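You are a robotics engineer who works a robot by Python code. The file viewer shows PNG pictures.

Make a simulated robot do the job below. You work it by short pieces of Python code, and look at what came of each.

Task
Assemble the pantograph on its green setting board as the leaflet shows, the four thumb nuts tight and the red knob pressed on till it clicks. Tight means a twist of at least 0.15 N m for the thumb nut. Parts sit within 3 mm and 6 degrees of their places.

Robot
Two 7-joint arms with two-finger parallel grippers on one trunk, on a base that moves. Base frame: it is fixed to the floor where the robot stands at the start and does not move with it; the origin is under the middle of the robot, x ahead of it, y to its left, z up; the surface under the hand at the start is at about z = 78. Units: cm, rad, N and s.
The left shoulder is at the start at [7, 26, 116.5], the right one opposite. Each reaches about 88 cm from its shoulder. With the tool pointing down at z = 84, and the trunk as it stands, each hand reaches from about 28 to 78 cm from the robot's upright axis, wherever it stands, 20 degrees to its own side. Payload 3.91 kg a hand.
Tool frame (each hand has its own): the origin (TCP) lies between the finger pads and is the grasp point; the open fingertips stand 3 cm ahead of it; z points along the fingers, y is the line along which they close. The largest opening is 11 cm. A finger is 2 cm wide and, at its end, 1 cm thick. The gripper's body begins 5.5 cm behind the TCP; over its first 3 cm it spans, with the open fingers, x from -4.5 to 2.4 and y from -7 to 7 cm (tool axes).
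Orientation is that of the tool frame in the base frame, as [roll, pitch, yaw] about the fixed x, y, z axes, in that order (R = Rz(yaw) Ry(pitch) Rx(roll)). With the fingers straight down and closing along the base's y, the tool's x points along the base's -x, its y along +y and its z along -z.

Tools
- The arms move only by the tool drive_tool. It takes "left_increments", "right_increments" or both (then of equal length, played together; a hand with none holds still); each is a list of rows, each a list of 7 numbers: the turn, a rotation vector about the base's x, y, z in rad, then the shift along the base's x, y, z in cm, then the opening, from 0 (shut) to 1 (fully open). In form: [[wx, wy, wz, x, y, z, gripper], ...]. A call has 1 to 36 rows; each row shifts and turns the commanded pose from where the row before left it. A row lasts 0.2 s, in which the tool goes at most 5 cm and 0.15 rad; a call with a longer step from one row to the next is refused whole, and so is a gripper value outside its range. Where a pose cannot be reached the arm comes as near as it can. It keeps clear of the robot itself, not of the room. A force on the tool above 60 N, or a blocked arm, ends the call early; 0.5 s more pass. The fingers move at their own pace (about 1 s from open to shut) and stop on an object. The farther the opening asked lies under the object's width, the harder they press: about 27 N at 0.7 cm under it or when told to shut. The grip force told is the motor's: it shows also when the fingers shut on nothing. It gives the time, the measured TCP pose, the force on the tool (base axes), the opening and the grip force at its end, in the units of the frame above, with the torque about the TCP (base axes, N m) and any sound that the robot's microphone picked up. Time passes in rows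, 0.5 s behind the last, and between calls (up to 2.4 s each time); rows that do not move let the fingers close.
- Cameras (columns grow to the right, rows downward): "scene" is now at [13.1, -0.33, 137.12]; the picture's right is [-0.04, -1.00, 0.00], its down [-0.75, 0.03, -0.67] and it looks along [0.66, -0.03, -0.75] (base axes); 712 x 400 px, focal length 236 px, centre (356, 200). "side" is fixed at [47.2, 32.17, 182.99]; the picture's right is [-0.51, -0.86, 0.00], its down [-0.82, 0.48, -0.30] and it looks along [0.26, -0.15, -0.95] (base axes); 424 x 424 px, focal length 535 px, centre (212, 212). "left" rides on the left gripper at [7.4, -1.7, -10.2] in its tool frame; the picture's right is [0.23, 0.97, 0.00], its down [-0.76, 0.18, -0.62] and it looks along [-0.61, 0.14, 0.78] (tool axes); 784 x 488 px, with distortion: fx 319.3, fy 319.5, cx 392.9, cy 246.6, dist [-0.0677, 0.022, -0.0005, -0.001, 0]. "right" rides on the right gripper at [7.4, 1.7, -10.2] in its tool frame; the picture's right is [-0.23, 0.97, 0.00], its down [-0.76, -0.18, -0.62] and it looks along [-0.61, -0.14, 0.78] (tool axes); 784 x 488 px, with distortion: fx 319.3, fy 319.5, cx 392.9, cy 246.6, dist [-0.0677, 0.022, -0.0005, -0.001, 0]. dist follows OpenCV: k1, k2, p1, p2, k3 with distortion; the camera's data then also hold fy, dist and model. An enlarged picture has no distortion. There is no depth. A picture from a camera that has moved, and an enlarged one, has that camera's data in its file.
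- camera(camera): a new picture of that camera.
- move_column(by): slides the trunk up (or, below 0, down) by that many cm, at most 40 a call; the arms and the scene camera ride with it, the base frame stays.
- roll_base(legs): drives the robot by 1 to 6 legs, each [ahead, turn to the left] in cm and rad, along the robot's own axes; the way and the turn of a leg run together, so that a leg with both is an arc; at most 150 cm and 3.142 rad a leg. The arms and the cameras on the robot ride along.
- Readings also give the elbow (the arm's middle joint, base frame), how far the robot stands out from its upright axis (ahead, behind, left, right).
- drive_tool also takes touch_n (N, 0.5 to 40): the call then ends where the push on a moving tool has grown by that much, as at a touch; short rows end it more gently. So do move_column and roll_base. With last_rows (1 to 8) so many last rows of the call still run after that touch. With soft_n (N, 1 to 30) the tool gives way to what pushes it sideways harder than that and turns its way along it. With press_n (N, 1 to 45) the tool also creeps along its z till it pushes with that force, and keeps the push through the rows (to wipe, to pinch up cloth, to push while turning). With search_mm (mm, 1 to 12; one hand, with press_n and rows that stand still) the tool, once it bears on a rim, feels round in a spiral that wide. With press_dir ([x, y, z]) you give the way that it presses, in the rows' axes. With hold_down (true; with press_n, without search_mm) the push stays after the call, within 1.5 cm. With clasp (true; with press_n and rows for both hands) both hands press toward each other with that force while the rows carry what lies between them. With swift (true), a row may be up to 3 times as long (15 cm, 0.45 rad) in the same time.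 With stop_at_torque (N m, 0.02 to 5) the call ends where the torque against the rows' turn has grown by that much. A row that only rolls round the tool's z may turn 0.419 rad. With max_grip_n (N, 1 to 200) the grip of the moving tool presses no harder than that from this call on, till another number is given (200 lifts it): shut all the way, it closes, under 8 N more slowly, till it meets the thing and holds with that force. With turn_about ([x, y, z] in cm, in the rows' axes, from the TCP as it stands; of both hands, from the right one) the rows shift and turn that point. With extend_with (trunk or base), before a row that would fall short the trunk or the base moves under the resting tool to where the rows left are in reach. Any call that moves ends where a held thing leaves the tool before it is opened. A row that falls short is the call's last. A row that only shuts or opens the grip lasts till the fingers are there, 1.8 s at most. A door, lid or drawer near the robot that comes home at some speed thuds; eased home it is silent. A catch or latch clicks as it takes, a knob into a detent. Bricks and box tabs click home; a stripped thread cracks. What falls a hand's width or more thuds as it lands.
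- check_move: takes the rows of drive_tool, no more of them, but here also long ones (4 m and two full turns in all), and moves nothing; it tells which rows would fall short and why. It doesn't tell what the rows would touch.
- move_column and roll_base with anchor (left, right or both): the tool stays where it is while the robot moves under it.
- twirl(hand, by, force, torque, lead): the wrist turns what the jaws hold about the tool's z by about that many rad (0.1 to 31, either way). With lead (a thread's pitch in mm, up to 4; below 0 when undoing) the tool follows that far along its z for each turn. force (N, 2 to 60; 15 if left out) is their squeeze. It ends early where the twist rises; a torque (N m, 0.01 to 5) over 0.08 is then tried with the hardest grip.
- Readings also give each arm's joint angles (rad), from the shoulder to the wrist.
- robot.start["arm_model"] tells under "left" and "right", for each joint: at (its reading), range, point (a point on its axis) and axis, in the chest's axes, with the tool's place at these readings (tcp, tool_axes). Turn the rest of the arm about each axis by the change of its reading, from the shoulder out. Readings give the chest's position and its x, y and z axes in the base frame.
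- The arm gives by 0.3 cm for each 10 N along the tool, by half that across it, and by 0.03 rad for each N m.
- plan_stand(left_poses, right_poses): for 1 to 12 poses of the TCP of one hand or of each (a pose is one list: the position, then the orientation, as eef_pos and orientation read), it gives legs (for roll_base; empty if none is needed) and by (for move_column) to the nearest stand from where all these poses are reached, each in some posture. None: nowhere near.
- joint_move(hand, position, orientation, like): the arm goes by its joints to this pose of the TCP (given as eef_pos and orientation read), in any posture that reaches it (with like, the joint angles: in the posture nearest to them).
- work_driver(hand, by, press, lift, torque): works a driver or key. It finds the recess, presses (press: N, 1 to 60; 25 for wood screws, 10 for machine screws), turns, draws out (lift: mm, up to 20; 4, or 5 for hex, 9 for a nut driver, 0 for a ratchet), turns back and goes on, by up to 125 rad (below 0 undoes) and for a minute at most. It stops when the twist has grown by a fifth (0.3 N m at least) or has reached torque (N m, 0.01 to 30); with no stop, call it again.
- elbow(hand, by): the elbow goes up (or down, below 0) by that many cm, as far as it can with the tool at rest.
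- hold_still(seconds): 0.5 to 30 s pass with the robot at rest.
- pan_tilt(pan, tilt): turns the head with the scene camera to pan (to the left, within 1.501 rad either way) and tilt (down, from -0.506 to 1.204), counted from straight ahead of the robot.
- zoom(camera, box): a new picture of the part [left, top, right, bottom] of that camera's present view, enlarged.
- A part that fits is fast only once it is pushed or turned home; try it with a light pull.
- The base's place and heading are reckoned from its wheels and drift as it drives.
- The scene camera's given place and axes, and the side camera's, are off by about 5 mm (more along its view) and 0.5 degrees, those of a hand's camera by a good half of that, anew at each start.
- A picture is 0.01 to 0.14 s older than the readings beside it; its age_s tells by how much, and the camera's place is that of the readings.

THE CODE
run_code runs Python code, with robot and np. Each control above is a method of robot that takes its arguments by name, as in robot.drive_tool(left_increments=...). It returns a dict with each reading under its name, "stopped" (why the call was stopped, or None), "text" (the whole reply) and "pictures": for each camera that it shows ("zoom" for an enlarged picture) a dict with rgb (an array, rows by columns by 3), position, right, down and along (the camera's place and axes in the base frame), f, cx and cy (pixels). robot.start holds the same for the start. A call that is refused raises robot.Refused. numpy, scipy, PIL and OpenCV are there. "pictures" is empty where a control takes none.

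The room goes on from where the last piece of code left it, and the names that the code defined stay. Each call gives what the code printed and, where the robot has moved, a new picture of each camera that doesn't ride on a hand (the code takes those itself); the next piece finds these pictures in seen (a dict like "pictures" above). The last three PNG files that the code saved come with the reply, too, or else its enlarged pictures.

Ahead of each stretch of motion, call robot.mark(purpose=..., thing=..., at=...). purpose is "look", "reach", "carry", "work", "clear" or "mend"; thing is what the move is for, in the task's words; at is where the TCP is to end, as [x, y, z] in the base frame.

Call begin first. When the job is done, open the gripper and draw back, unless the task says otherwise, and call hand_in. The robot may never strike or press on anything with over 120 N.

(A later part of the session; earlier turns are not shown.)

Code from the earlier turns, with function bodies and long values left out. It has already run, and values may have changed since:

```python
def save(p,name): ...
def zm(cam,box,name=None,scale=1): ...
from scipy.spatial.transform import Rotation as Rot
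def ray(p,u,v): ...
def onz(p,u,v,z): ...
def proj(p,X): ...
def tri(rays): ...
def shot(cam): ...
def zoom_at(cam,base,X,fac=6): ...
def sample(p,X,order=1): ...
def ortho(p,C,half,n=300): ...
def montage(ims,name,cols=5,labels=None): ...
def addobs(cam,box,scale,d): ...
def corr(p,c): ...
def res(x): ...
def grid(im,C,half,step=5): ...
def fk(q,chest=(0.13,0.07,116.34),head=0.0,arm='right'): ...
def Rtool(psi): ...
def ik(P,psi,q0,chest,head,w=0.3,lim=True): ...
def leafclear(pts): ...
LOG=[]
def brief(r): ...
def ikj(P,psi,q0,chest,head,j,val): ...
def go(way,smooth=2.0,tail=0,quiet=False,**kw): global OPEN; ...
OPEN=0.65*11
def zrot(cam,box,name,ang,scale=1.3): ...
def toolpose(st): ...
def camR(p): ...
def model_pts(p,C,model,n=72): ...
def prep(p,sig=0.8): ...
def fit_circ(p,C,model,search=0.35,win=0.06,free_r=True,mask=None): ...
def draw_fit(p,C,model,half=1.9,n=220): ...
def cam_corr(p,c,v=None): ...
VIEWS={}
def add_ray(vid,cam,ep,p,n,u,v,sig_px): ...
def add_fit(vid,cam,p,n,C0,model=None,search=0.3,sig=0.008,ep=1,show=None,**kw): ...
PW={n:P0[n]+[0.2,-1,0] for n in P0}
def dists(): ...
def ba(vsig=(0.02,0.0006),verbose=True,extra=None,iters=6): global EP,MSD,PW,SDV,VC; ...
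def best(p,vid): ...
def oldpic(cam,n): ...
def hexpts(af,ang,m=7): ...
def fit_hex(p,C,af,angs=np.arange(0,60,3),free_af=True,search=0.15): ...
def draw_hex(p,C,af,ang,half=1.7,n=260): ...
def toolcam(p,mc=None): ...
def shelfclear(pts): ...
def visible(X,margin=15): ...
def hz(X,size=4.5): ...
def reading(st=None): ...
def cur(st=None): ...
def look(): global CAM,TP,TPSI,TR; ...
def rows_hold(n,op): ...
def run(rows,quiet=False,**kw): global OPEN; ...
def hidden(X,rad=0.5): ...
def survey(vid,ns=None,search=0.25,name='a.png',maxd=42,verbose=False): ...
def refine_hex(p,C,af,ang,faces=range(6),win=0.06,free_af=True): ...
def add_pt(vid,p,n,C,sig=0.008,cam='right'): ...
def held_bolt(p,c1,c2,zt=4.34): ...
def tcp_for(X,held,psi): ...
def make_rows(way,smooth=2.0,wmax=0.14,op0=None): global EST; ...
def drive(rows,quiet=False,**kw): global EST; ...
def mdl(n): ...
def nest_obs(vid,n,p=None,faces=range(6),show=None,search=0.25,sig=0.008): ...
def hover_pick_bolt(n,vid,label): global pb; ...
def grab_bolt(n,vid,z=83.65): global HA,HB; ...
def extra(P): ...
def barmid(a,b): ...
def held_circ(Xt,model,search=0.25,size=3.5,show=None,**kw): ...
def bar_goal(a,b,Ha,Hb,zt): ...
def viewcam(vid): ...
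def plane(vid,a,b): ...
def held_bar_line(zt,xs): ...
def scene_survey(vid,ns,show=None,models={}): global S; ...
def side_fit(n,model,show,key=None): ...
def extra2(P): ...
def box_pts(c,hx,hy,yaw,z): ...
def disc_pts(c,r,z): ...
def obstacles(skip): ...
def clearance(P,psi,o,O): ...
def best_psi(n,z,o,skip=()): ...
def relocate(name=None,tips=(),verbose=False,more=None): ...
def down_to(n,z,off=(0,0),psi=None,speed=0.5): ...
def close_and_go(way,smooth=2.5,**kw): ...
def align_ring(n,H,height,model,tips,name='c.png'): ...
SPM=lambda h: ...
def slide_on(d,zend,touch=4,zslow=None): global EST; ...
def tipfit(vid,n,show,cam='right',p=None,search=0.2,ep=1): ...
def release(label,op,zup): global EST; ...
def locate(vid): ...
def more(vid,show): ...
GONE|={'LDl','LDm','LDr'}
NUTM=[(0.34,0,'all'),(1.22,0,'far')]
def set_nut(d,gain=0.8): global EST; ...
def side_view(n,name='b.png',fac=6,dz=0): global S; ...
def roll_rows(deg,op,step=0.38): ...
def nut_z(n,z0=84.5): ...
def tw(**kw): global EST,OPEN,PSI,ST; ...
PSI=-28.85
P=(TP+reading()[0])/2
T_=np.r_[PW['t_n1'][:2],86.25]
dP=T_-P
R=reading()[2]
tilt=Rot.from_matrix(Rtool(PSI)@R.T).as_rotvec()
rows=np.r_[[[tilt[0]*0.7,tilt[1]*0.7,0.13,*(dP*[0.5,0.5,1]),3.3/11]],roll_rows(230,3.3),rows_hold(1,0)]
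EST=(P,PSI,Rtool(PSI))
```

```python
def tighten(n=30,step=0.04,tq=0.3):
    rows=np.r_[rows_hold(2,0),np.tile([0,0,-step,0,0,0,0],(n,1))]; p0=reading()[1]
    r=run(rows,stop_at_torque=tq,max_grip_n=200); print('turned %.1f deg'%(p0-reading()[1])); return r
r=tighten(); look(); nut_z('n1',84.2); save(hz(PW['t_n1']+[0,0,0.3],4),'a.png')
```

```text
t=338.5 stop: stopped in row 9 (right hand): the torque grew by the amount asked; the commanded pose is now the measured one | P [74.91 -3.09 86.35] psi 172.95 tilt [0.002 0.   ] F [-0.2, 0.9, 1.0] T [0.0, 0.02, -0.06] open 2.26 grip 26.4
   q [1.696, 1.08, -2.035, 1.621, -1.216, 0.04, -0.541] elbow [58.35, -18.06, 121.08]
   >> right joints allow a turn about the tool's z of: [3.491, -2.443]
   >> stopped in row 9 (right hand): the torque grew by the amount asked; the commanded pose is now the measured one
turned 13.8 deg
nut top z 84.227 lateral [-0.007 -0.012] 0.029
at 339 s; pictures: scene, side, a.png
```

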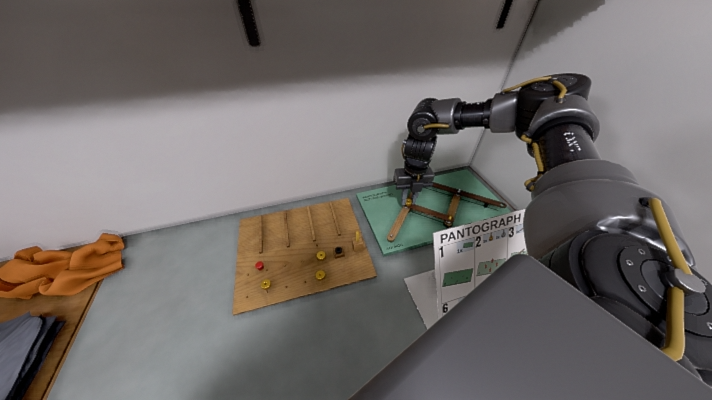

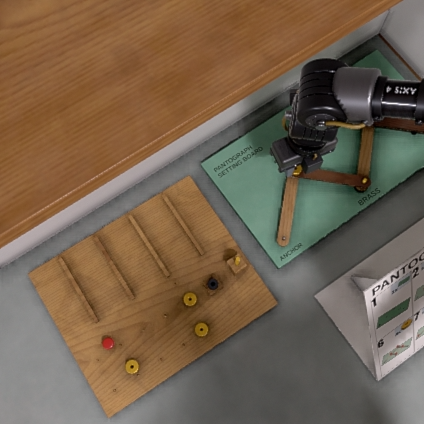

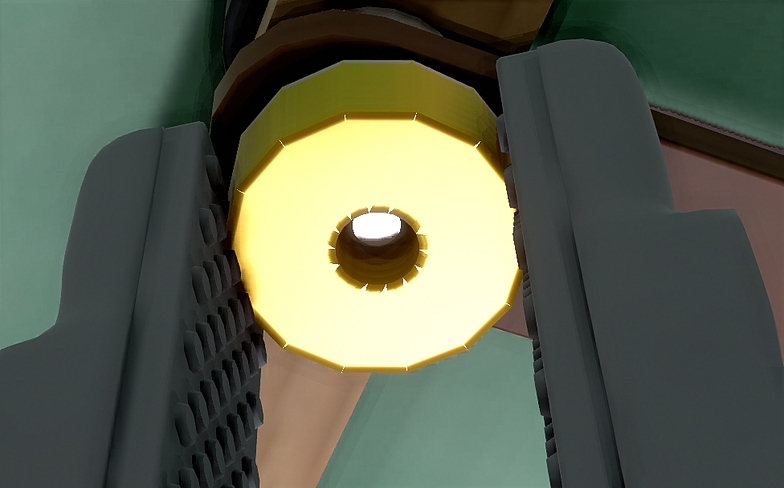

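```python
def nut_obs(n):
    def more(vid,show):
        if vid not in VIEWS or n not in VIEWS[vid]['obs']:
            C,rr,e=add_fit(vid,'right',hz(PW[n]),n,PW[n],search=0.25,show=show,sig=0.02); print(n,(C-PW[n])[:2],rr,round(e,4))
            if e>0.022: VIEWS[vid]['obs'].pop(n)
    return more
def down_to(n,z,off=(0,0),psi=None,speed=0.5,more=None):
    psi=EST[1] if psi is None else psi
    G=np.r_[PW[n][:2],z]-Rtool(psi)@np.array([off[0],off[1],0]); assert np.linalg.norm(G[:2]-EST[0][:2])<0.5
    r=go([(G+[0,0,1.2],psi,None,speed),(G,psi,None,speed)],smooth=1.2,touch_n=6)
    assert r['stopped'] is None
    relocate(more=more); P,psi,R=EST; H=R.T@(PW[n]-P); print('in tool',H); return H
P,psi=release('thumb nut on the left bolt',3.5,89.5); B=PW['nutB']
robot.mark(purpose='reach',thing='second thumb nut',at=[B[0],B[1],82.25])
r=go([((P[0],P[1],89.5),psi,None,2.5),((71.5,3,91.3),psi,None,4),((B[0]+1,B[1]-1.8,90.7),180,3.4,4.7),((B[0],B[1],88.6),180,None,2.5),((B[0],B[1],85.8),180,None,1.6)],smooth=2.5)
relocate(more=nut_obs('nutB')); H=down_to('nutB',82.25,more=nut_obs('nutB')); GONE.add('nutB')
P,psi,_=EST; H[1]=0.0; ps=210; G=tcp_for(PW['t_nb']+[0,0,3.6+1.3],H,ps); print(G)
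robot.mark(purpose='carry',thing='thumb nut onto the brass bolt',at=[G[0],G[1],86.6])
r=close_and_go([((P[0],P[1],88),psi,None,2.2),((58.5,23,91.5),183,None,3),((G[0]-0.8,G[1]+4,92.4),ps,None,4.6),((G[0],G[1],G[2]+1.2),ps,None,2.5),(G,ps,None,1.2)])
C,d,e=align_ring('nb',H,1.3,NUTM,['t_n3','t_n2','t_nb']); save(CAM,'a.png')
```

```text
t=342.7 stop: None | P [57.24 28.7  85.58] psi 179.89 tilt [-0.    -0.002] F [0.2, 0.8, -0.6] T [0.02, 0.04, -0.01] open 3.43 grip 0.0
   q [1.634, 0.342, -1.976, 2.03, -1.201, -0.112, 0.461] elbow [65.77, 8.8, 121.04]
   >> right joints allow a turn about the tool's z of: [2.443, -3.491]
nutD [ 0.072 -0.07 ] [0.338 1.16 ] 0.0021 REJECT
right mount [-0.2939, 0.0247, 0.3415, -0.0018, 0.0016, -0.0024] +- [0.0176, 0.0805, 0.0987, 0.0005, 0.0005, 0.0005] epoch [ 0.641 -0.918  0.1    0.     0.001 -0.01 ]
r45 1 rms 0.06 vc [-0.023  0.036  0.009] [-0.398 -0.237 -0.055]
located [57.33  28.615 85.745] psi 179.82 tilt [-0.001  0.   ] | plan-loc [0.06 0.18 0.06] 0.18 read-loc [-0.09  0.08 -0.16] 0.07 cam-loc [ 0.03 -0.03 -0.02] 0.01
t=345.0 stop: None | P [57.32 28.81 82.25] psi 179.89 tilt [-0.    -0.002] F [-0.3, 0.7, 0.7] T [-0.05, 0.01, -0.01] open 3.43 grip 0.1
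   q [1.559, 0.328, -2.002, 1.963, -1.171, -0.173, 0.408] elbow [65.6, 9.18, 118.4]
   >> right joints allow a turn about the tool's z of: [2.618, -3.491]
nutB [ 0.082 -0.014] [0.385 1.169] 0.0149 REJECT
nutD [ 0.089 -0.094] [0.334 1.152] 0.0026 REJECT
nutB [ 0.082 -0.016] [0.387 1.165] 0.013
right mount [-0.2959, 0.027, 0.3426, -0.0018, 0.0016, -0.0024] +- [0.0172, 0.0804, 0.0987, 0.0005, 0.0005, 0.0005] epoch [ 0.641 -0.914  0.099  0.     0.001 -0.01 ]
r46 1 rms 0.21 vc [0.002 0.053 0.007] [-0.472  0.012  0.014]
located [57.372 28.882 82.197] psi 179.84 tilt [-0.    -0.002] | plan-loc [ 0.02 -0.09  0.05] -0.02 read-loc [-0.05 -0.07  0.05] 0.05 cam-loc [ 0.05 -0.01 -0.03] 0.00
in tool [0.029 0.086 1.965]
[ 65.864 -13.668  90.708]
t=349.5 stop: None | P [ 65.69 -13.82  90.85] psi 210.08 tilt [-0.004 -0.002] F [0.3, 0.4, -0.4] T [0.02, -0.02, -0.05] open 2.33 grip 27.2
   q [1.906, 1.478, -2.033, 1.899, -1.442, -0.012, -1.311] elbow [47.34, -27.99, 120.48]
   >> right joints allow a turn about the tool's z of: [4.189, -1.571]
t_nb [0.074 0.052] [0.197] 0.0008 
right mount [-0.2971, 0.0316, 0.3449, -0.0018, 0.0016, -0.0024] +- [0.0165, 0.0802, 0.0987, 0.0005, 0.0005, 0.0005] epoch [ 0.641 -0.91   0.099  0.     0.001 -0.01 ]
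r47 1 rms 0.12 vc [0.019 0.052 0.014] [-0.622  0.209  0.068]
located [ 65.903 -13.641  90.824] psi 210.12 tilt [-0.005 -0.002] | plan-loc [-0.04 -0.03 -0.12] -0.12 read-loc [-0.21 -0.18  0.03] -0.04 cam-loc [ 0.05  0.04 -0.03] -0.00
held [0.095 0.001 1.965] [0.336 1.211] 0.0031
tip - ring bottom [-0.075 -0.046 -3.716]
at 350 s; pictures: scene, side, c.png, a.png
```

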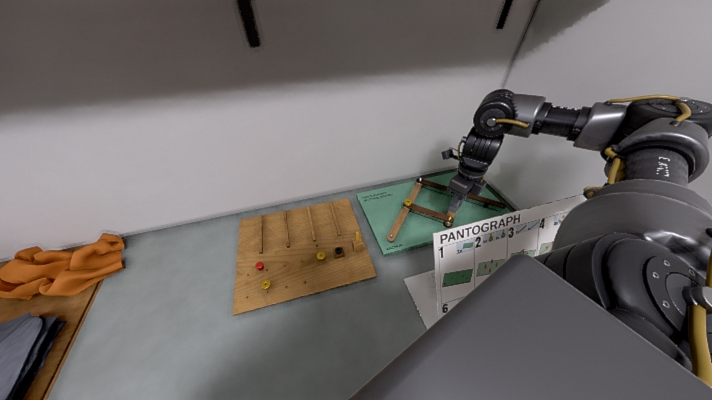

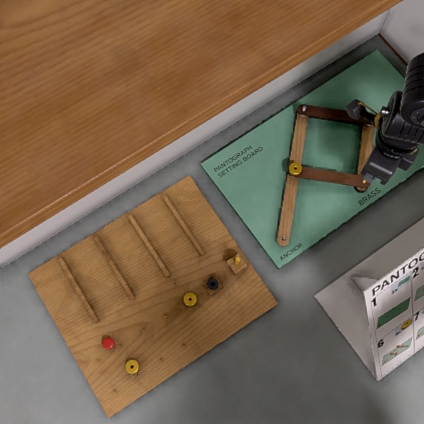

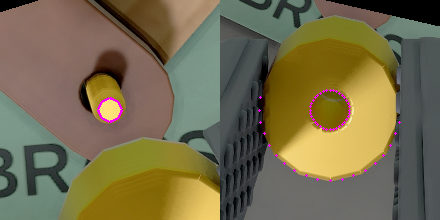

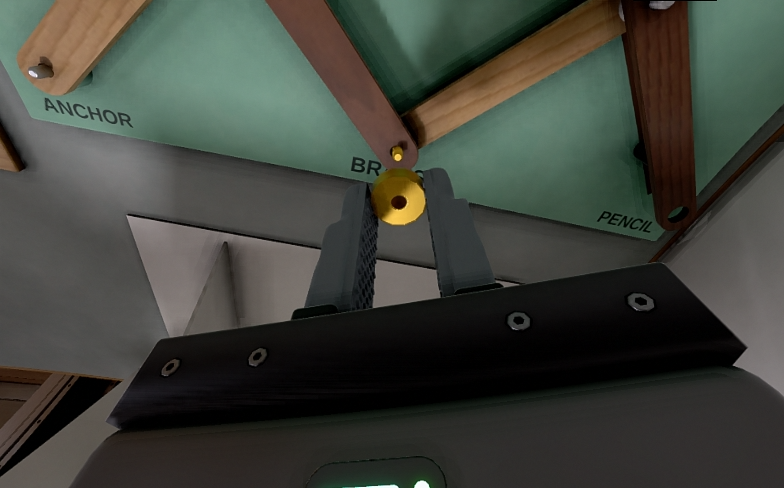

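```python
AX=np.array([-0.03,0.0,0])   # wrist axis in my tool frame
def first_stroke(c,deg):
    c=np.r_[c[:2],0]-AX; a=np.radians(deg); n=int(np.ceil(abs(a)/0.14))+1; w=np.ones(n); w[0]=w[-1]=0.5; w*=a/w.sum(); ps=reading()[1]; rows=[]
    for x in w:
        s=-(Rtool(ps+np.degrees(x))-Rtool(ps))@c; ps+=np.degrees(x); rows.append([0,0,x,s[0],s[1],0,0])
    r=run(np.array(rows),press_n=4,stop_at_torque=0.15); return Rtool(ps)@c
ZT=set_nut(d); depth=ZT-(TP[2]+reading()[0][2])/2; print('entered',depth)
assert 0.35<depth<0.8
robot.mark(purpose='work',thing='thumb nut on the brass bolt',at=[*PW['t_nb'][:2],86.2])
back=first_stroke(C,-185); look(); print(TP,back); nut_z('nb'); side_view('nb')
```

```text
t=353.3 stop: stopped in row 16 (right hand): the force on the tool changed by as much as was asked; the commanded pose now lies on the row's line, as far along as the tool got | P [ 65.75 -13.83  86.43] psi 210.08 tilt [-0.002 -0.001] F [-0.5, 0.1, 0.0] T [-0.02, 0.03, 0.03] open 2.33 grip 26.8
   q [1.791, 1.459, -2.079, 1.862, -1.29, -0.058, -1.333] elbow [48.23, -27.65, 119.81]
   >> right joints allow a turn about the tool's z of: [4.189, -1.571]
   >> stopped in row 16 (right hand): the force on the tool changed by as much as was asked; the commanded pose now lies on the row's line, as far along as the tool got
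tip level 87.11 cam TCP [ 65.852 -13.709  86.528] aim [ 65.843 -13.678]
entered 0.6292526485830052
t=358.9 stop: None | P [ 65.99 -13.81  86.59] psi 24.90 tilt [-0.001 -0.005] F [0.7, -0.4, 3.3] T [-0.03, -0.03, 0.0] open 2.33 grip 27.3
   q [1.557, 1.461, -1.813, 1.852, -1.328, -0.075, 1.892] elbow [48.41, -27.23, 119.31]
   >> right joints allow a turn about the tool's z of: [1.047, -4.887]
[ 65.788 -13.592  86.442] [-0.113 -0.052  0.   ]
nut top z 83.910 lateral [-0.099 -0.1  ] 0.052
at 359 s; pictures: scene, side, b.png
```

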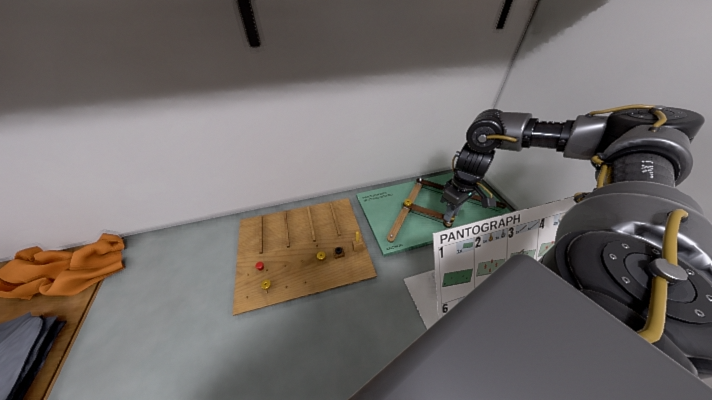

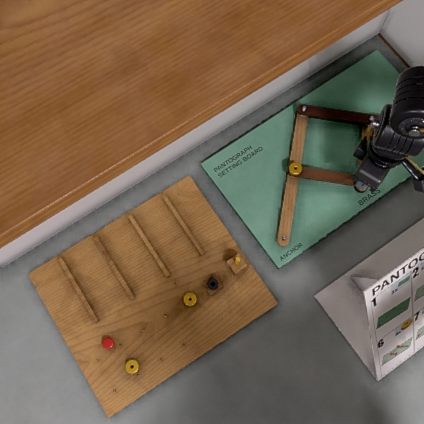

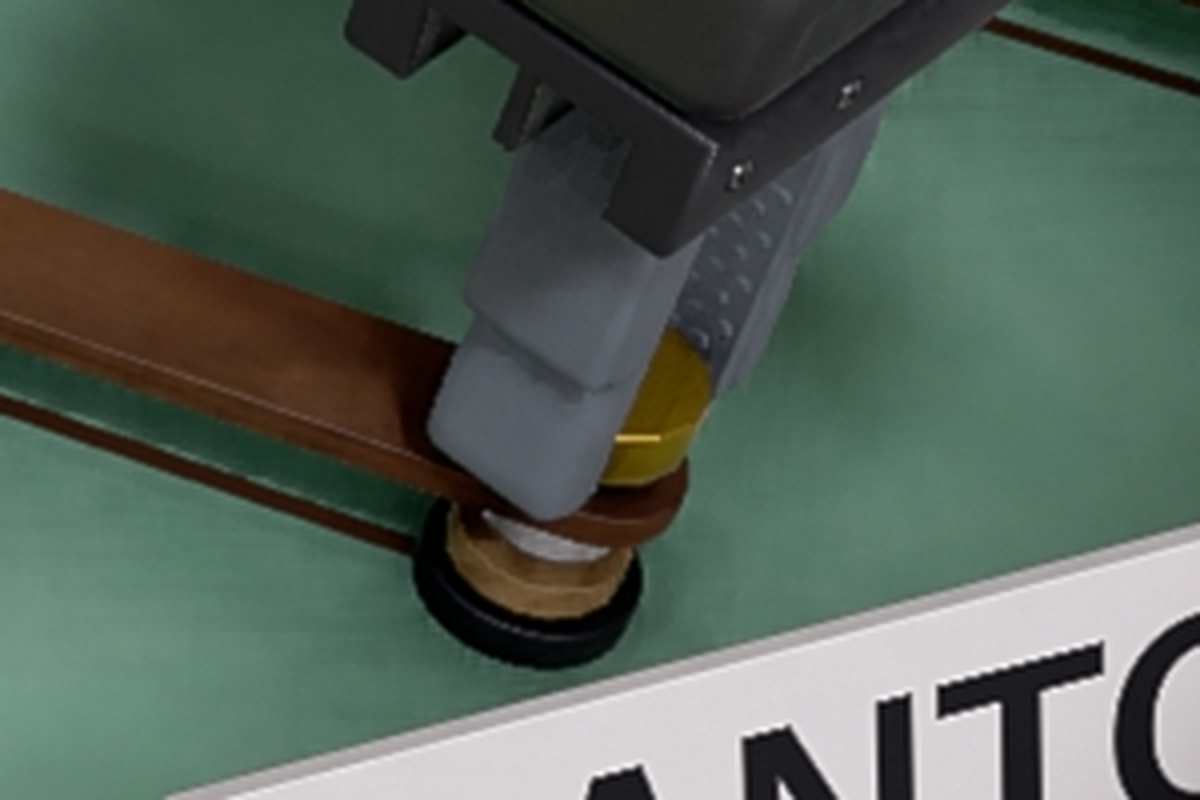

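```python
def stroke(deg,shift=(0,0,0),tq=0.1):
    a=rows_hold(1,3.3); b=roll_rows(deg,3.3); 
    w=np.zeros(len(b)); w[:3]=[0.4,0.4,0.2]; b[:,3:6]+=w[:,None]*np.array(shift)
    r=run(np.r_[a,b,rows_hold(1,0)],max_grip_n=10)
    if r['stopped']: return r
    c=roll_rows(-deg,0,0.33); c[:,5]=-0.1*np.abs(c[:,2])/(2*np.pi)
    r=run(c,stop_at_torque=tq,max_grip_n=10)
    return r
robot.mark(purpose='work',thing='thumb nut on the brass bolt',at=[65.9,-13.7,86.25])
r=stroke(185,back); print(r['stopped'],reading()[:2])
if not r['stopped']:
    r=stroke(185); print(r['stopped'],reading()[:2])
side_view('nb')
```

```text
t=363.2 stop: None | P [ 65.92 -13.7   86.33] psi 210.31 tilt [-0.001  0.004] F [-0.2, -0.3, 0.7] T [0.03, 0.01, 0.05] open 2.33 grip 8.1
   q [1.471, 1.466, -1.735, 1.847, -1.321, -0.079, -1.354] elbow [48.16, -27.69, 119.02]
   >> right joints allow a turn about the tool's z of: [4.363, -1.571]
t=366.1 stop: None | P [ 65.92 -13.87  86.22] psi 25.24 tilt [ 0.002 -0.001] F [0.9, 0.5, 1.1] T [-0.01, -0.04, 0.01] open 2.34 grip 7.9
   q [1.37, 1.468, -1.625, 1.847, -1.332, -0.089, 1.874] elbow [47.97, -27.52, 118.62]
   >> right joints allow a turn about the tool's z of: [1.047, -4.887]
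None (array([ 65.92, -13.87,  86.22]), np.float64(25.244099535164654))
t=370.6 stop: None | P [ 66.01 -13.72  86.21] psi 210.19 tilt [ 0.002 -0.003] F [0.4, 0.4, 1.2] T [0.0, 0.03, -0.02] open 2.29 grip 8.4
   q [1.328, 1.463, -1.585, 1.843, -1.332, -0.096, -1.353] elbow [48.23, -27.37, 118.65]
   >> right joints allow a turn about the tool's z of: [4.363, -1.571]
t=373.3 stop: None | P [ 65.94 -13.72  86.12] psi 25.36 tilt [-0.002 -0.001] F [1.8, 0.5, 0.0] T [-0.03, -0.13, 0.0] open 2.29 grip 8.1
   q [1.218, 1.461, -1.466, 1.838, -1.344, -0.103, 1.868] elbow [48.11, -27.59, 118.52]
   >> right joints allow a turn about the tool's z of: [1.047, -4.887]
None (array([ 65.94, -13.72,  86.12]), np.float64(25.35869109419082))
at 373 s; pictures: scene, side, b.png
```

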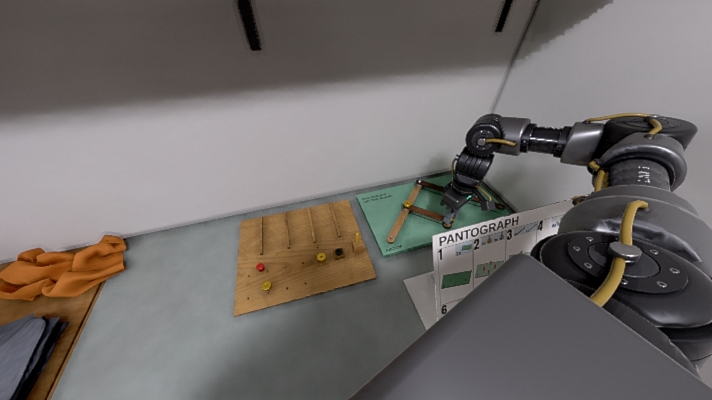

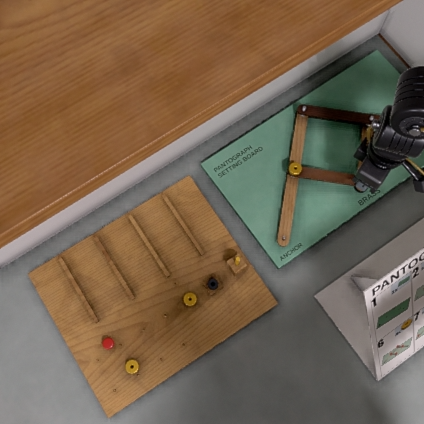

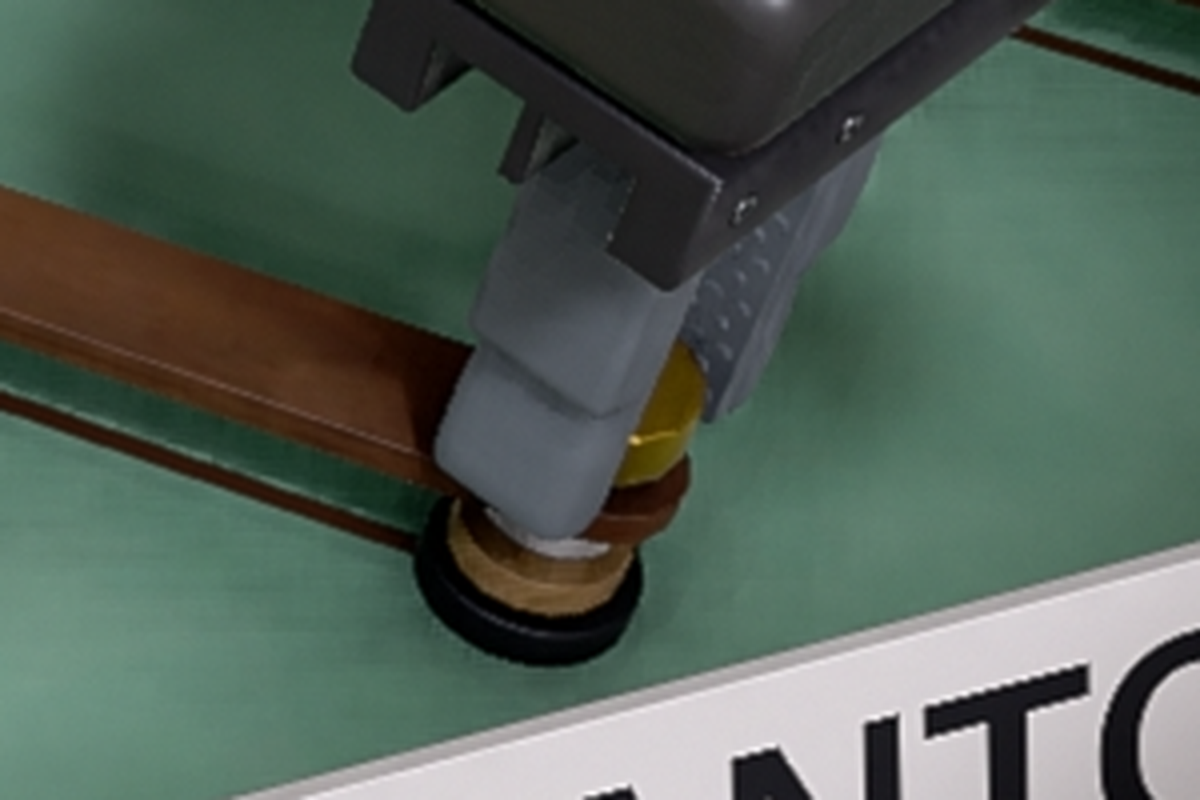

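```python
def stroke(deg,shift=(0,0,0),tq=0.1,lead=0.1):
    a=rows_hold(1,3.3); b=roll_rows(deg,3.3); 
    w=np.zeros(len(b)); w[:3]=[0.4,0.4,0.2]; b[:,3:6]+=w[:,None]*np.array(shift)
    r=run(np.r_[a,b,rows_hold(1,0)],max_grip_n=10)
    if r['stopped']: return r
    c=roll_rows(-deg,0,0.33); c[:,5]=-lead*np.abs(c[:,2])/(2*np.pi)
    r=run(c,stop_at_torque=tq,max_grip_n=10)
    return r
for i in range(2):
    r=stroke(185,(0,0,0.06)); print(r['stopped'],reading()[:2])
    if r['stopped']: break
side_view('nb')
```

```text
t=377.6 stop: None | P [ 65.97 -13.68  86.13] psi 210.60 tilt [ 0.005 -0.002] F [0.2, -0.7, 0.9] T [-0.01, -0.02, 0.0] open 2.33 grip 7.4
   q [1.264, 1.463, -1.515, 1.843, -1.337, -0.103, -1.361] elbow [47.86, -27.44, 118.45]
   >> right joints allow a turn about the tool's z of: [4.363, -1.571]
t=380.4 stop: None | P [ 65.92 -13.75  86.08] psi 25.13 tilt [-0.003  0.001] F [-0.9, -0.2, -0.1] T [0.03, 0.0, 0.04] open 2.29 grip 9.0
   q [1.155, 1.461, -1.4, 1.833, -1.349, -0.105, 1.862] elbow [47.93, -27.41, 118.15]
   >> right joints allow a turn about the tool's z of: [1.047, -4.887]
None (array([ 65.92, -13.75,  86.08]), np.float64(25.129507976138502))
t=384.7 stop: None | P [ 65.96 -13.68  86.09] psi 210.60 tilt [-0.001 -0.001] F [-0.9, -0.6, 1.0] T [0.02, 0.02, 0.01] open 2.32 grip 7.9
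   q [1.161, 1.457, -1.41, 1.833, -1.346, -0.106, -1.372] elbow [47.96, -27.65, 118.45]
   >> right joints allow a turn about the tool's z of: [4.363, -1.571]
t=388.0 stop: None | P [ 65.88 -13.72  86.18] psi 25.30 tilt [ 0.    -0.001] F [0.4, -0.4, 0.3] T [0.03, -0.03, 0.01] open 2.29 grip 8.0
   q [1.091, 1.457, -1.337, 1.829, -1.349, -0.112, 1.857] elbow [47.99, -27.54, 117.91]
   >> right joints allow a turn about the tool's z of: [1.047, -4.887]
None (array([ 65.88, -13.72,  86.18]), np.float64(25.301395314677723))
at 388 s; pictures: scene, side, b.png
```

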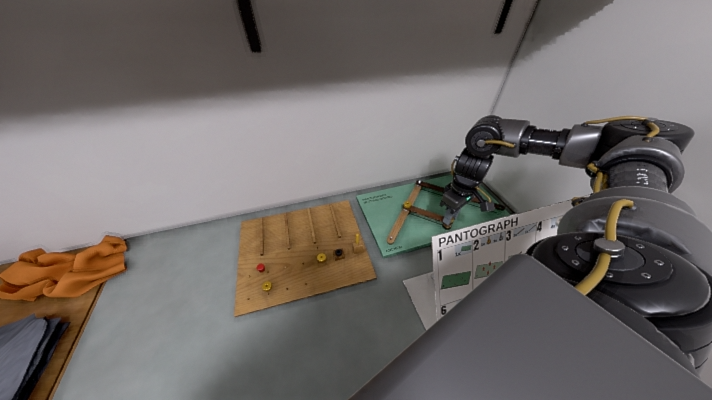

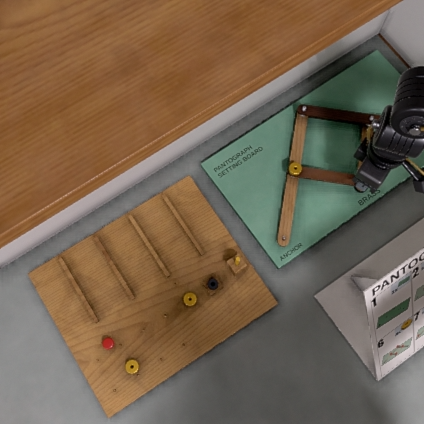

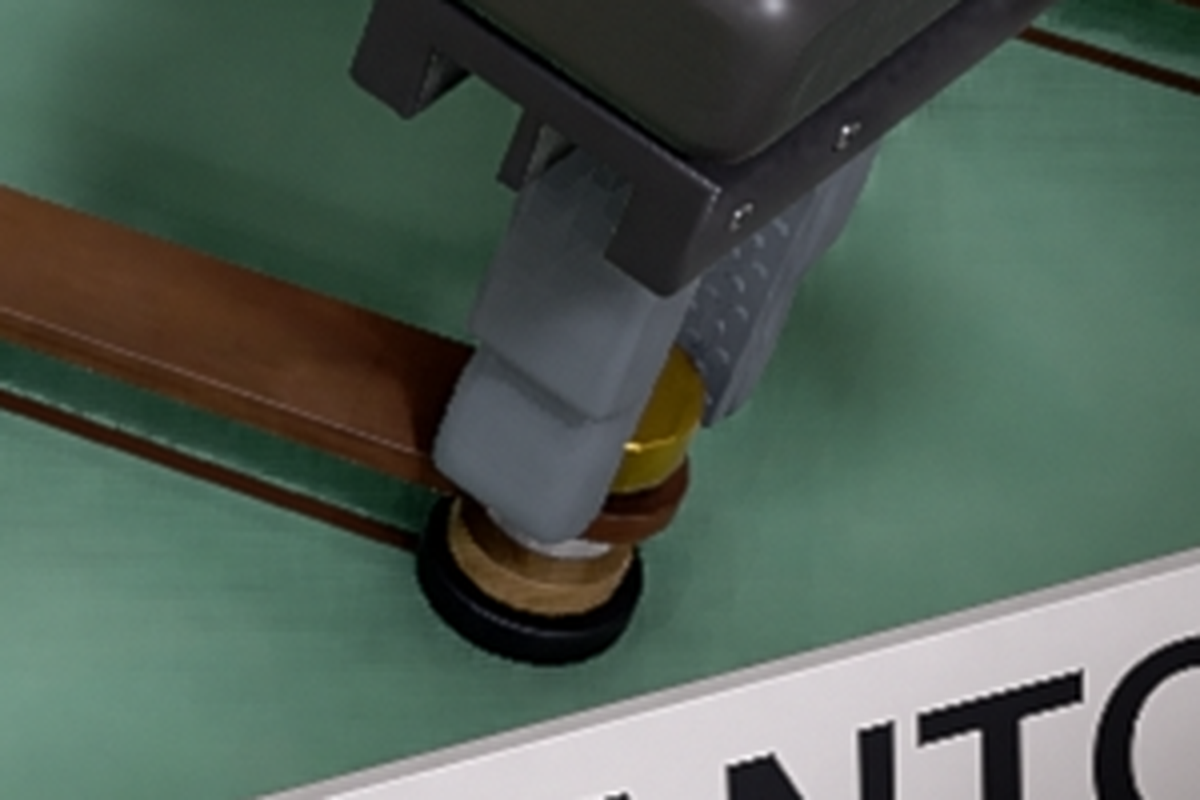

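```python
for i in range(3):
    r=stroke(185,(0,0,0.05)); print(r['stopped'],reading()[:2])
    if r['stopped']: break
side_view('nb')
```

```text
t=392.4 stop: None | P [ 65.89 -13.69  86.23] psi 210.54 tilt [ 0.004 -0.002] F [0.9, -0.4, 1.0] T [0.04, -0.02, 0.0] open 2.35 grip 7.7
   q [1.178, 1.463, -1.428, 1.84, -1.34, -0.11, -1.368] elbow [47.91, -27.24, 118.16]
   >> right joints allow a turn about the tool's z of: [4.363, -1.571]
t=395.3 stop: stopped in row 11 (right hand): the torque grew by the amount asked; the commanded pose is now the measured one | P [ 65.9  -13.71  86.17] psi 387.99 tilt [-0.004 -0.006] F [-0.6, -1.4, 0.8] T [-0.01, 0.01, -0.09] open 2.3 grip 8.8
   q [1.105, 1.454, -1.344, 1.827, -1.36, -0.11, 1.812] elbow [47.86, -27.52, 118.02]
   >> right joints allow a turn about the tool's z of: [1.047, -4.712]
   >> stopped in row 11 (right hand): the torque grew by the amount asked; the commanded pose is now the measured one
stopped in row 11 (right hand): the torque grew by the amount asked; the commanded pose is now the measured one (array([ 65.9 , -13.71,  86.17]), np.float64(387.9942969517926))
at 395 s; pictures: scene, side, b.png
```

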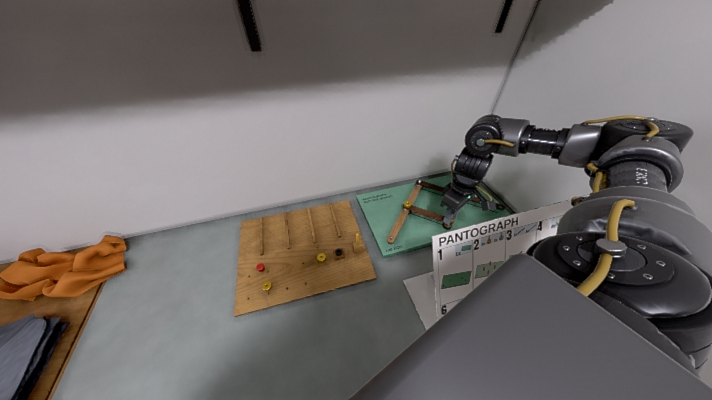

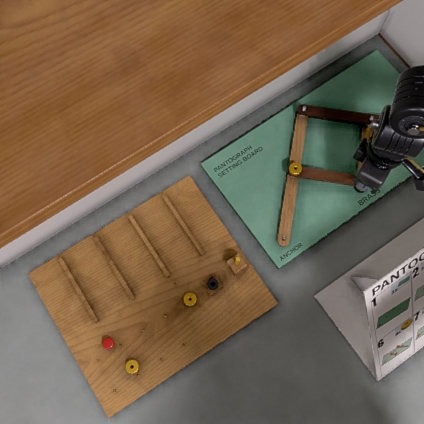

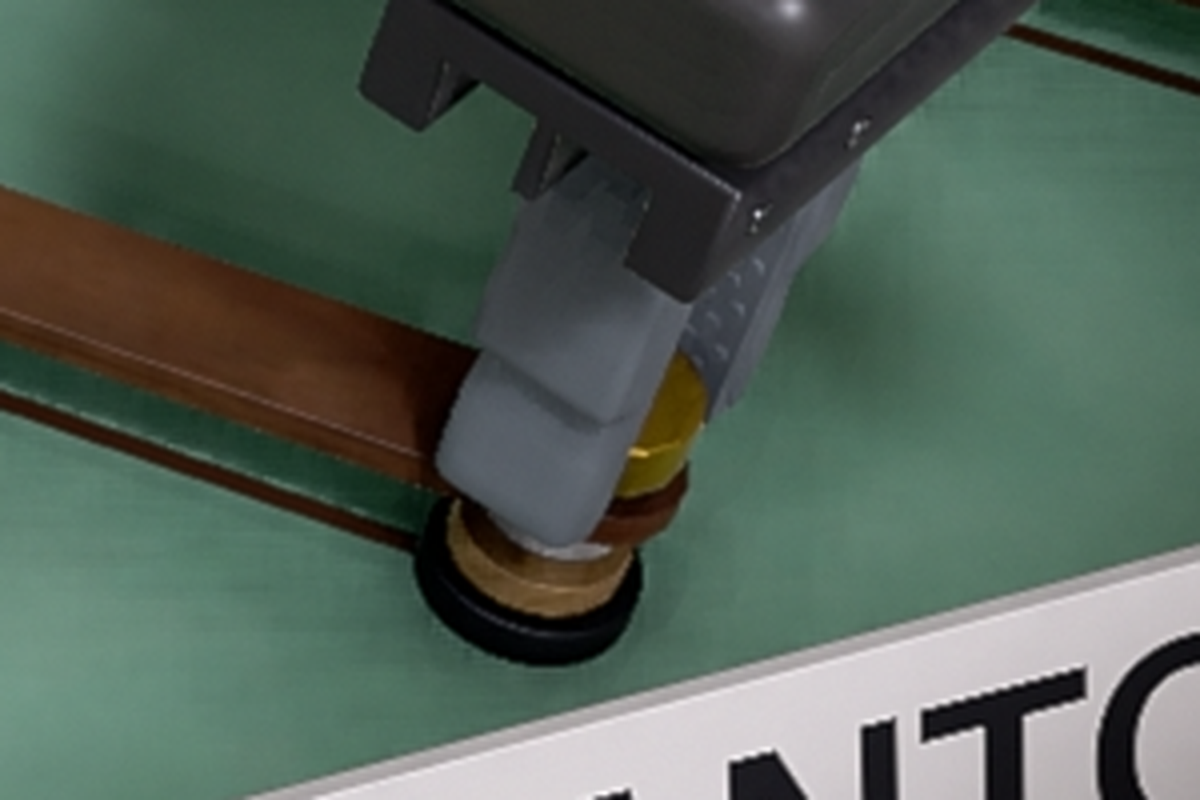

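```python
PSI=27.99; EST=(EST[0],27.99,Rtool(27.99))
r=tighten(n=15)
print(r['text'][:600])
side_view('nb')
```

```text
t=400.9 stop: stopped in row 12 (right hand): the torque grew by the amount asked; the commanded pose is now the measured one | P [ 65.89 -13.72  86.17] psi 6.68 tilt [-0.003 -0.001] F [-0.2, -0.1, 0.6] T [0.0, -0.02, -0.15] open 2.25 grip 25.8
   q [1.082, 1.456, -1.321, 1.827, -1.36, -0.11, 2.178] elbow [48.07, -27.6, 118.0]
   >> right joints allow a turn about the tool's z of: [0.698, -5.061]
   >> stopped in row 12 (right hand): the torque grew by the amount asked; the commanded pose is now the measured one
turned 21.3 deg
time_s: 400.9
left_eef_pos: [37.07, 84.34, 115.99]
left_orientation: [3.139, 0.002, -2.767]
left_contact_force: [-0.1, -0.4, 0.0]
left_ft_torque: [0.02, -0.01, 0.0]
left_opening: 10.99
left_gripper_force: 0.1
left_joint angles: [-0.375, 2.416, 0.361, 1.885, -1.131, 0.672, 2.361]
left_elbow: [12.5, 80.42, 146.66]
right_eef_pos: [65.89, -13.72, 86.17]
right_orientation: [-3.141, -0.003, -3.025]
right_contact_force: [-0.2, -0.1, 0.6]
right_ft_torque: [0.0, -0.02, -0.15]
right_opening: 2.25
right_gripper_force: 25.8
right_joint angles: [1.082, 1.456, -1.321, 1.827, -1.36, -0.11, 2.178]
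right_elbow
at 401 s; pictures: scene, side, b.png
```

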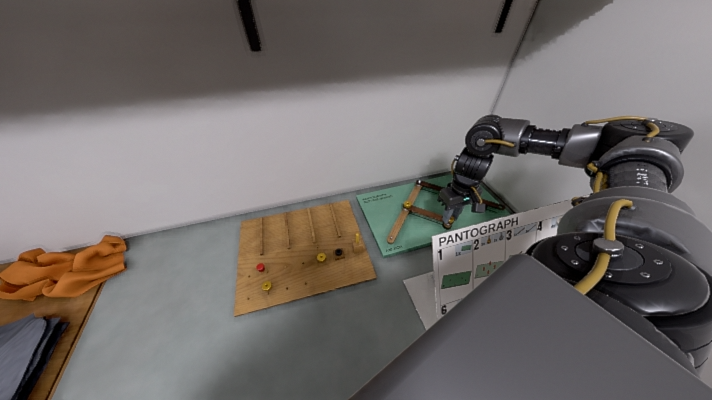

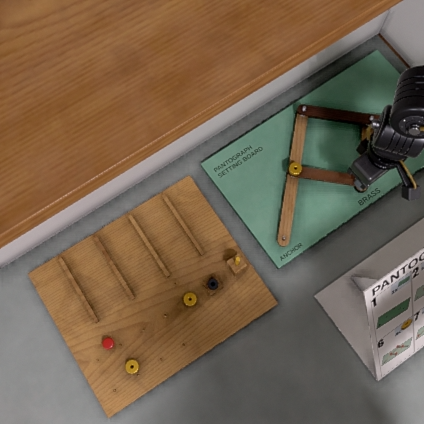

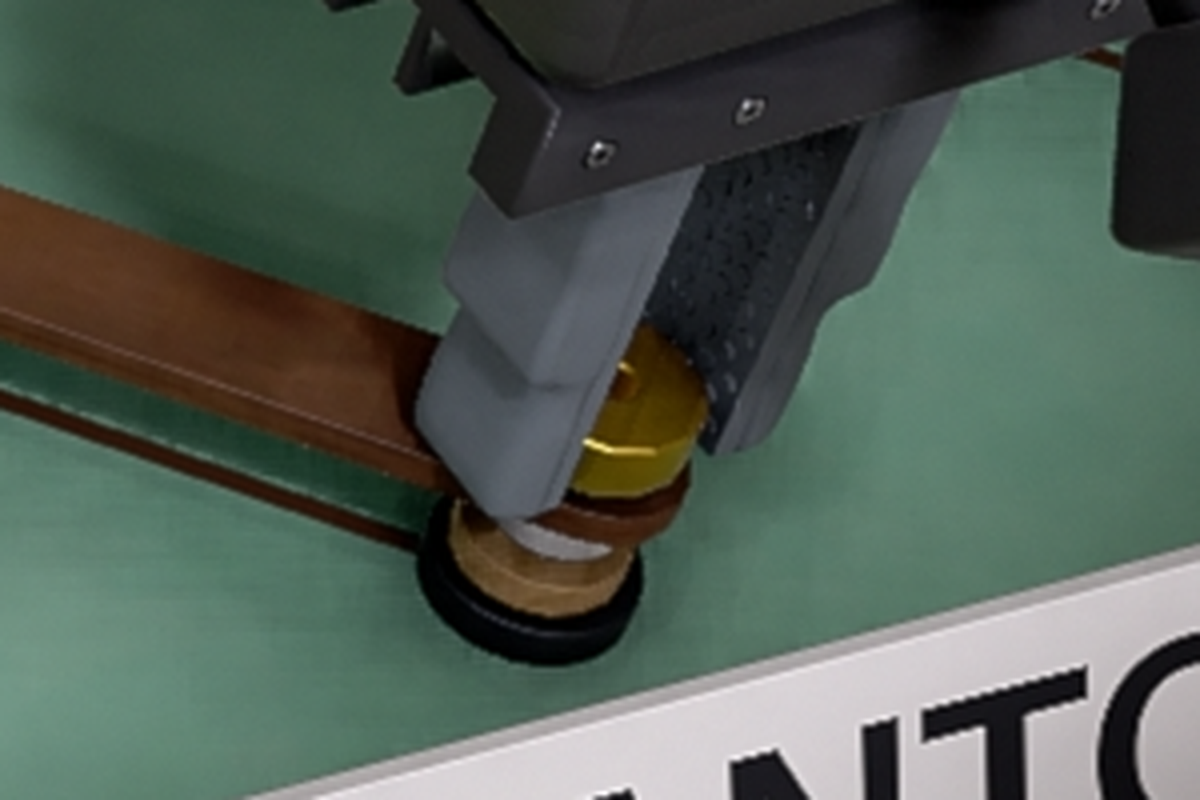

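```python
rows=np.r_[np.tile([0,0,-0.02,0,0,0,0],(3,1)),rows_hold(3,0)]
r=run(rows,max_grip_n=200)
print(r['right_ft_torque'],r['text'][-500:])
```

```text
t=402.2 stop: None | P [ 65.89 -13.71  86.17] psi 4.04 tilt [-0.005 -0.003] F [1.8, -1.6, 0.9] T [0.0, -0.05, 0.23] open 2.25 grip 25.3
   q [1.08, 1.456, -1.318, 1.829, -1.36, -0.112, 2.229] elbow [48.07, -27.6, 118.0]
   >> right joints allow a turn about the tool's z of: [0.698, -5.236]
[0.0, -0.05, 0.23] ght_opening: 2.25
right_gripper_force: 25.3
right_joint angles: [1.08, 1.456, -1.318, 1.829, -1.36, -0.112, 2.229]
right_elbow: [48.07, -27.6, 118.0]
right joints allow a turn about the tool's z of: [0.698, -5.236]
trunk travel left (down, up): [-71.8, 22.2]
robot x, y, heading: [11.85, 26.26, 0.377]
stands out: [50.1, 28.4, 58.5, 69.8]
chest position: [12.03, 26.23, 120.88]
chest axes: [[0.9307, 0.3658, -0.0003], [-0.3658, 0.9307, 0.0003], [0.0004, -0.0001, 1.0]]
head pan, tilt: [-0.599, 0.798]
at 402 s; pictures: scene, side
```

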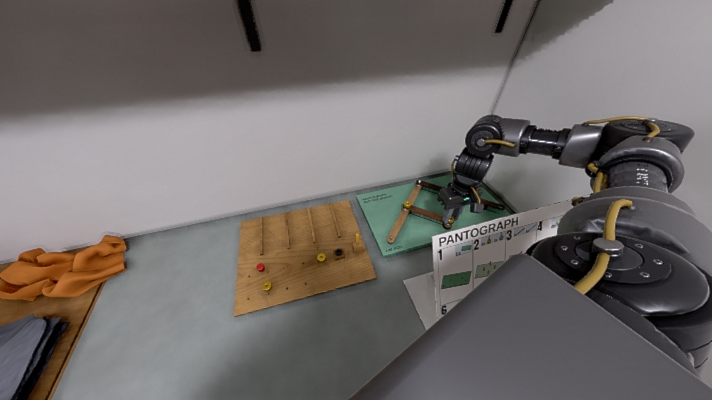

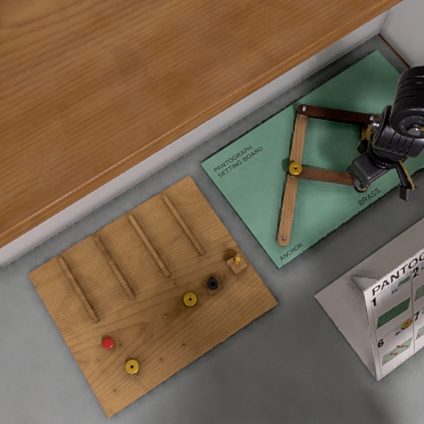

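```python
print(len(LOG),type(LOG[-1]))
for e in LOG[-24:]:
    try:
        print(e['time_s'],e['right_eef_pos'],round(np.degrees(e['right_orientation'][2])%360-180,1),e['right_ft_torque'],e['right_opening'],e['right_gripper_force'],(e['stopped'] or '')[:60])
    except Exception as ex: print(str(e)[:200])
```

```text
92 <class 'str'>
time_s: 267.3
left_eef_pos: [37.01, 84.33, 115.87]
left_orientation: [3.141, -0.001, -2.766]
left_contact_force: [0.5, 0.8, 0.2]
left_mean force: [-0.01, -0.06, -0.09]
left_ft_torque: [-0.01, 0.01, -0
time_s: 270.0
left_eef_pos: [36.95, 84.21, 115.87]
left_orientation: [3.141, -0.001, -2.766]
left_contact_force: [0.1, 0.8, -0.2]
left_ft_torque: [-0.02, 0.01, -0.01]
left_opening: 10.99
left_gripper_
time_s: 328.7
left_eef_pos: [36.96, 84.24, 115.86]
left_orientation: [3.141, -0.001, -2.766]
left_contact_force: [0.5, -0.3, 0.4]
left_mean force: [-0.09, -0.07, -0.21]
left_ft_torque: [0.02, 0.01, 0.
time_s: 333.2
left_eef_pos: [36.96, 84.25, 115.86]
left_orientation: [3.141, -0.001, -2.766]
left_contact_force: [0.8, 0.4, 0.2]
left_ft_torque: [0.02, -0.01, 0.03]
left_opening: 10.99
left_gripper_fo
time_s: 334.4
left_eef_pos: [36.95, 84.26, 115.85]
left_orientation: [3.141, -0.001, -2.766]
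left_contact_force: [0.5, 0.4, -0.3]
left_ft_torque: [0.01, 0.0, -0.02]
left_opening: 10.99
left_gripper_fo
time_s: 338.5
left_eef_pos: [36.96, 84.25, 115.86]
left_orientation: [3.141, -0.001, -2.766]
left_contact_force: [0.2, 1.2, 0.2]
left_ft_torque: [-0.03, 0.02, 0.02]
left_opening: 10.99
left_gripper_fo
time_s: 339.3
left_eef_pos: [36.96, 84.25, 115.86]
left_orientation: [3.141, -0.001, -2.766]
left_contact_force: [0.9, 0.4, 0.1]
left_mean force: [0.0, -0.05, 0.0]
left_ft_torque: [-0.02, -0.04, 0.0]

time_s: 342.7
left_eef_pos: [36.95, 84.25, 115.86]
left_orientation: [3.141, -0.001, -2.766]
left_contact_force: [-0.3, 0.1, -0.1]
left_ft_torque: [0.01, -0.01, -0.01]
left_opening: 10.99
left_gripper
time_s: 345.0
left_eef_pos: [37.06, 84.36, 115.98]
left_orientation: [3.141, -0.001, -2.766]
left_contact_force: [0.2, 0.9, 0.2]
left_ft_torque: [-0.01, 0.01, -0.03]
left_opening: 10.99
left_gripper_f
time_s: 349.5
left_eef_pos: [37.08, 84.33, 115.99]
left_orientation: [3.141, -0.001, -2.766]
left_contact_force: [0.3, 0.8, -0.4]
left_ft_torque: [0.03, -0.01, 0.02]
left_opening: 10.99
left_gripper_f
time_s: 353.3
left_eef_pos: [37.06, 84.33, 115.99]
left_orientation: [3.141, -0.001, -2.766]
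left_contact_force: [0.3, 0.1, 0.4]
left_ft_torque: [-0.01, -0.01, 0.03]
left_opening: 10.99
left_gripper_f
time_s: 358.9
left_eef_pos: [37.05, 84.35, 115.98]
left_orientation: [3.141, -0.001, -2.766]
left_contact_force: [-0.2, -0.9, -0.2]
left_ft_torque: [-0.01, 0.02, 0.04]
left_opening: 10.99
left_gripper
time_s: 363.2
left_eef_pos: [37.05, 84.34, 116.0]
left_orientation: [3.141, -0.001, -2.766]
left_contact_force: [-0.3, -0.3, 0.0]
left_ft_torque: [0.02, 0.01, -0.04]
left_opening: 10.99
left_gripper_f
time_s: 366.1
left_eef_pos: [37.07, 84.35, 115.98]
left_orientation: [3.141, -0.001, -2.766]
left_contact_force: [0.1, 1.1, -0.5]
left_ft_torque: [0.0, -0.01, -0.01]
left_opening: 10.99
left_gripper_f
time_s: 370.6
left_eef_pos: [37.06, 84.33, 115.99]
left_orientation: [3.141, -0.001, -2.766]
left_contact_force: [0.0, -0.9, 0.7]
left_ft_torque: [0.01, 0.0, -0.03]
left_opening: 10.99
left_gripper_fo
time_s: 373.3
left_eef_pos: [37.08, 84.31, 115.99]
left_orientation: [3.141, -0.001, -2.766]
left_contact_force: [0.2, 0.5, 0.1]
left_ft_torque: [0.0, -0.02, 0.01]
left_opening: 10.99
left_gripper_for
time_s: 377.6
left_eef_pos: [37.06, 84.34, 115.99]
left_orientation: [3.141, -0.001, -2.766]
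left_contact_force: [-0.2, -0.3, 0.2]
left_ft_torque: [0.01, -0.01, 0.0]
left_opening: 10.99
left_gripper_f
time_s: 380.4
left_eef_pos: [37.06, 84.33, 116.0]
left_orientation: [3.141, -0.001, -2.766]
left_contact_force: [0.7, -0.7, 0.5]
left_ft_torque: [-0.03, 0.01, -0.01]
left_opening: 10.99
left_gripper_f
time_s: 384.7
left_eef_pos: [37.06, 84.33, 115.99]
left_orientation: [3.141, -0.001, -2.766]
left_contact_force: [-0.4, -0.6, -1.2]
left_ft_torque: [0.01, -0.01, 0.01]
left_opening: 10.99
left_gripper
time_s: 388.0
left_eef_pos: [37.06, 84.33, 115.99]
left_orientation: [3.141, -0.001, -2.766]
left_contact_force: [0.7, 0.3, -1.0]
left_ft_torque: [0.01, -0.01, -0.01]
left_opening: 10.99
left_gripper_
time_s: 392.4
left_eef_pos: [37.07, 84.33, 116.01]
left_orientation: [-3.141, 0.0, -2.767]
left_contact_force: [-0.1, -0.4, 0.0]
left_ft_torque: [0.0, 0.0, -0.02]
left_opening: 10.99
left_gripper_forc
time_s: 395.3
left_eef_pos: [37.06, 84.34, 116.0]
left_orientation: [3.139, 0.002, -2.767]
left_contact_force: [-0.1, 0.0, 0.1]
left_ft_torque: [0.0, 0.02, 0.01]
left_opening: 10.99
left_gripper_force
time_s: 400.9
left_eef_pos: [37.07, 84.34, 115.99]
left_orientation: [3.139, 0.002, -2.767]
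left_contact_force: [-0.1, -0.4, 0.0]
left_ft_torque: [0.02, -0.01, 0.0]
left_opening: 10.99
left_gripper_fo
time_s: 402.2
left_eef_pos: [37.09, 84.32, 115.99]
left_orientation: [3.139, 0.002, -2.767]
left_contact_force: [-0.2, 0.1, 0.8]
left_mean force: [-0.23, 0.3, 0.29]
left_ft_torque: [0.02, -0.02, 0.02]
at 402 s; pictures: none, as the robot has not moved
```

```python
import re
for e in LOG[-26:-15]:
    L=e.split('\n'); print(' | '.join(l for l in L if l.startswith(('time_s','right_orientation','right_ft','right_opening','right_gripper_force')) or 'stopp' in l or 'roll' in l))
```

```text
time_s: 205.9 | right_orientation: [-3.139, -0.001, 0.349] | right_ft_torque: [0.0, -0.01, 0.02] | right_opening: 2.32 | right_gripper_force: 26.8 | stopped in row 16 (right hand): the force on the tool changed by as much as was asked; the commanded pose now lies on the row's line, as far along as the tool got
time_s: 208.8 | right_orientation: [3.138, 0.002, 3.141] | right_ft_torque: [0.05, -0.02, -0.03] | right_opening: 2.32 | right_gripper_force: 27.3
time_s: 267.3 | right_orientation: [3.135, -0.016, 2.508] | right_ft_torque: [0.01, 0.02, 0.02] | right_opening: 3.73 | right_gripper_force: 0.1 | fingers rolled: 7.086
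time_s: 270.0 | right_orientation: [-3.141, 0.004, 0.103] | right_ft_torque: [-0.01, -0.01, 0.03] | right_opening: 3.73 | right_gripper_force: 0.0
time_s: 328.7 | right_orientation: [3.14, -0.016, 2.638] | right_ft_torque: [0.03, -0.02, 0.02] | right_opening: 3.78 | right_gripper_force: 0.0 | fingers rolled: 9.39
time_s: 333.2 | right_orientation: [3.141, -0.002, 0.502] | right_ft_torque: [-0.03, 0.01, 0.01] | right_opening: 2.4 | right_gripper_force: 7.9
time_s: 334.4 | right_orientation: [-3.141, -0.003, 0.118] | right_ft_torque: [-0.02, 0.01, 0.02] | right_opening: 2.33 | right_gripper_force: 7.5 | stopped in row 4 (right hand): the torque grew by the amount asked; the commanded pose is now the measured one
time_s: 338.5 | right_orientation: [-3.141, -0.002, -0.123] | right_ft_torque: [0.0, 0.02, -0.06] | right_opening: 2.26 | right_gripper_force: 26.4 | stopped in row 9 (right hand): the torque grew by the amount asked; the commanded pose is now the measured one
time_s: 339.3 | right_orientation: [-3.141, -0.002, -0.123] | right_ft_torque: [-0.01, -0.02, -0.03] | right_opening: 3.43 | right_gripper_force: 0.1
time_s: 342.7 | right_orientation: [3.14, 0.0, -0.002] | right_ft_torque: [0.02, 0.04, -0.01] | right_opening: 3.43 | right_gripper_force: 0.0
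time_s: 345.0 | right_orientation: [3.14, 0.0, -0.002] | right_ft_torque: [-0.05, 0.01, -0.01] | right_opening: 3.43 | right_gripper_force: 0.1
at 402 s; pictures: none, as the robot has not moved
```

```python
rows=np.r_[np.tile([0,0,-0.02,0,0,0,0],(2,1)),rows_hold(2,0)]
r=run(rows,max_grip_n=200)
look(); print(TP,TPSI)
```

```text
t=403.1 stop: None | P [ 65.89 -13.72  86.17] psi 1.98 tilt [-0.003 -0.002] F [-0.1, 0.0, 0.4] T [0.01, 0.01, 0.26] open 2.25 grip 26.2
   q [1.079, 1.456, -1.316, 1.827, -1.36, -0.112, 2.265] elbow [48.07, -27.6, 118.0]
   >> right joints allow a turn about the tool's z of: [0.698, -5.236]
[ 65.817 -13.806  86.05 ] 1.884603549109701
at 403 s; pictures: scene, side
```

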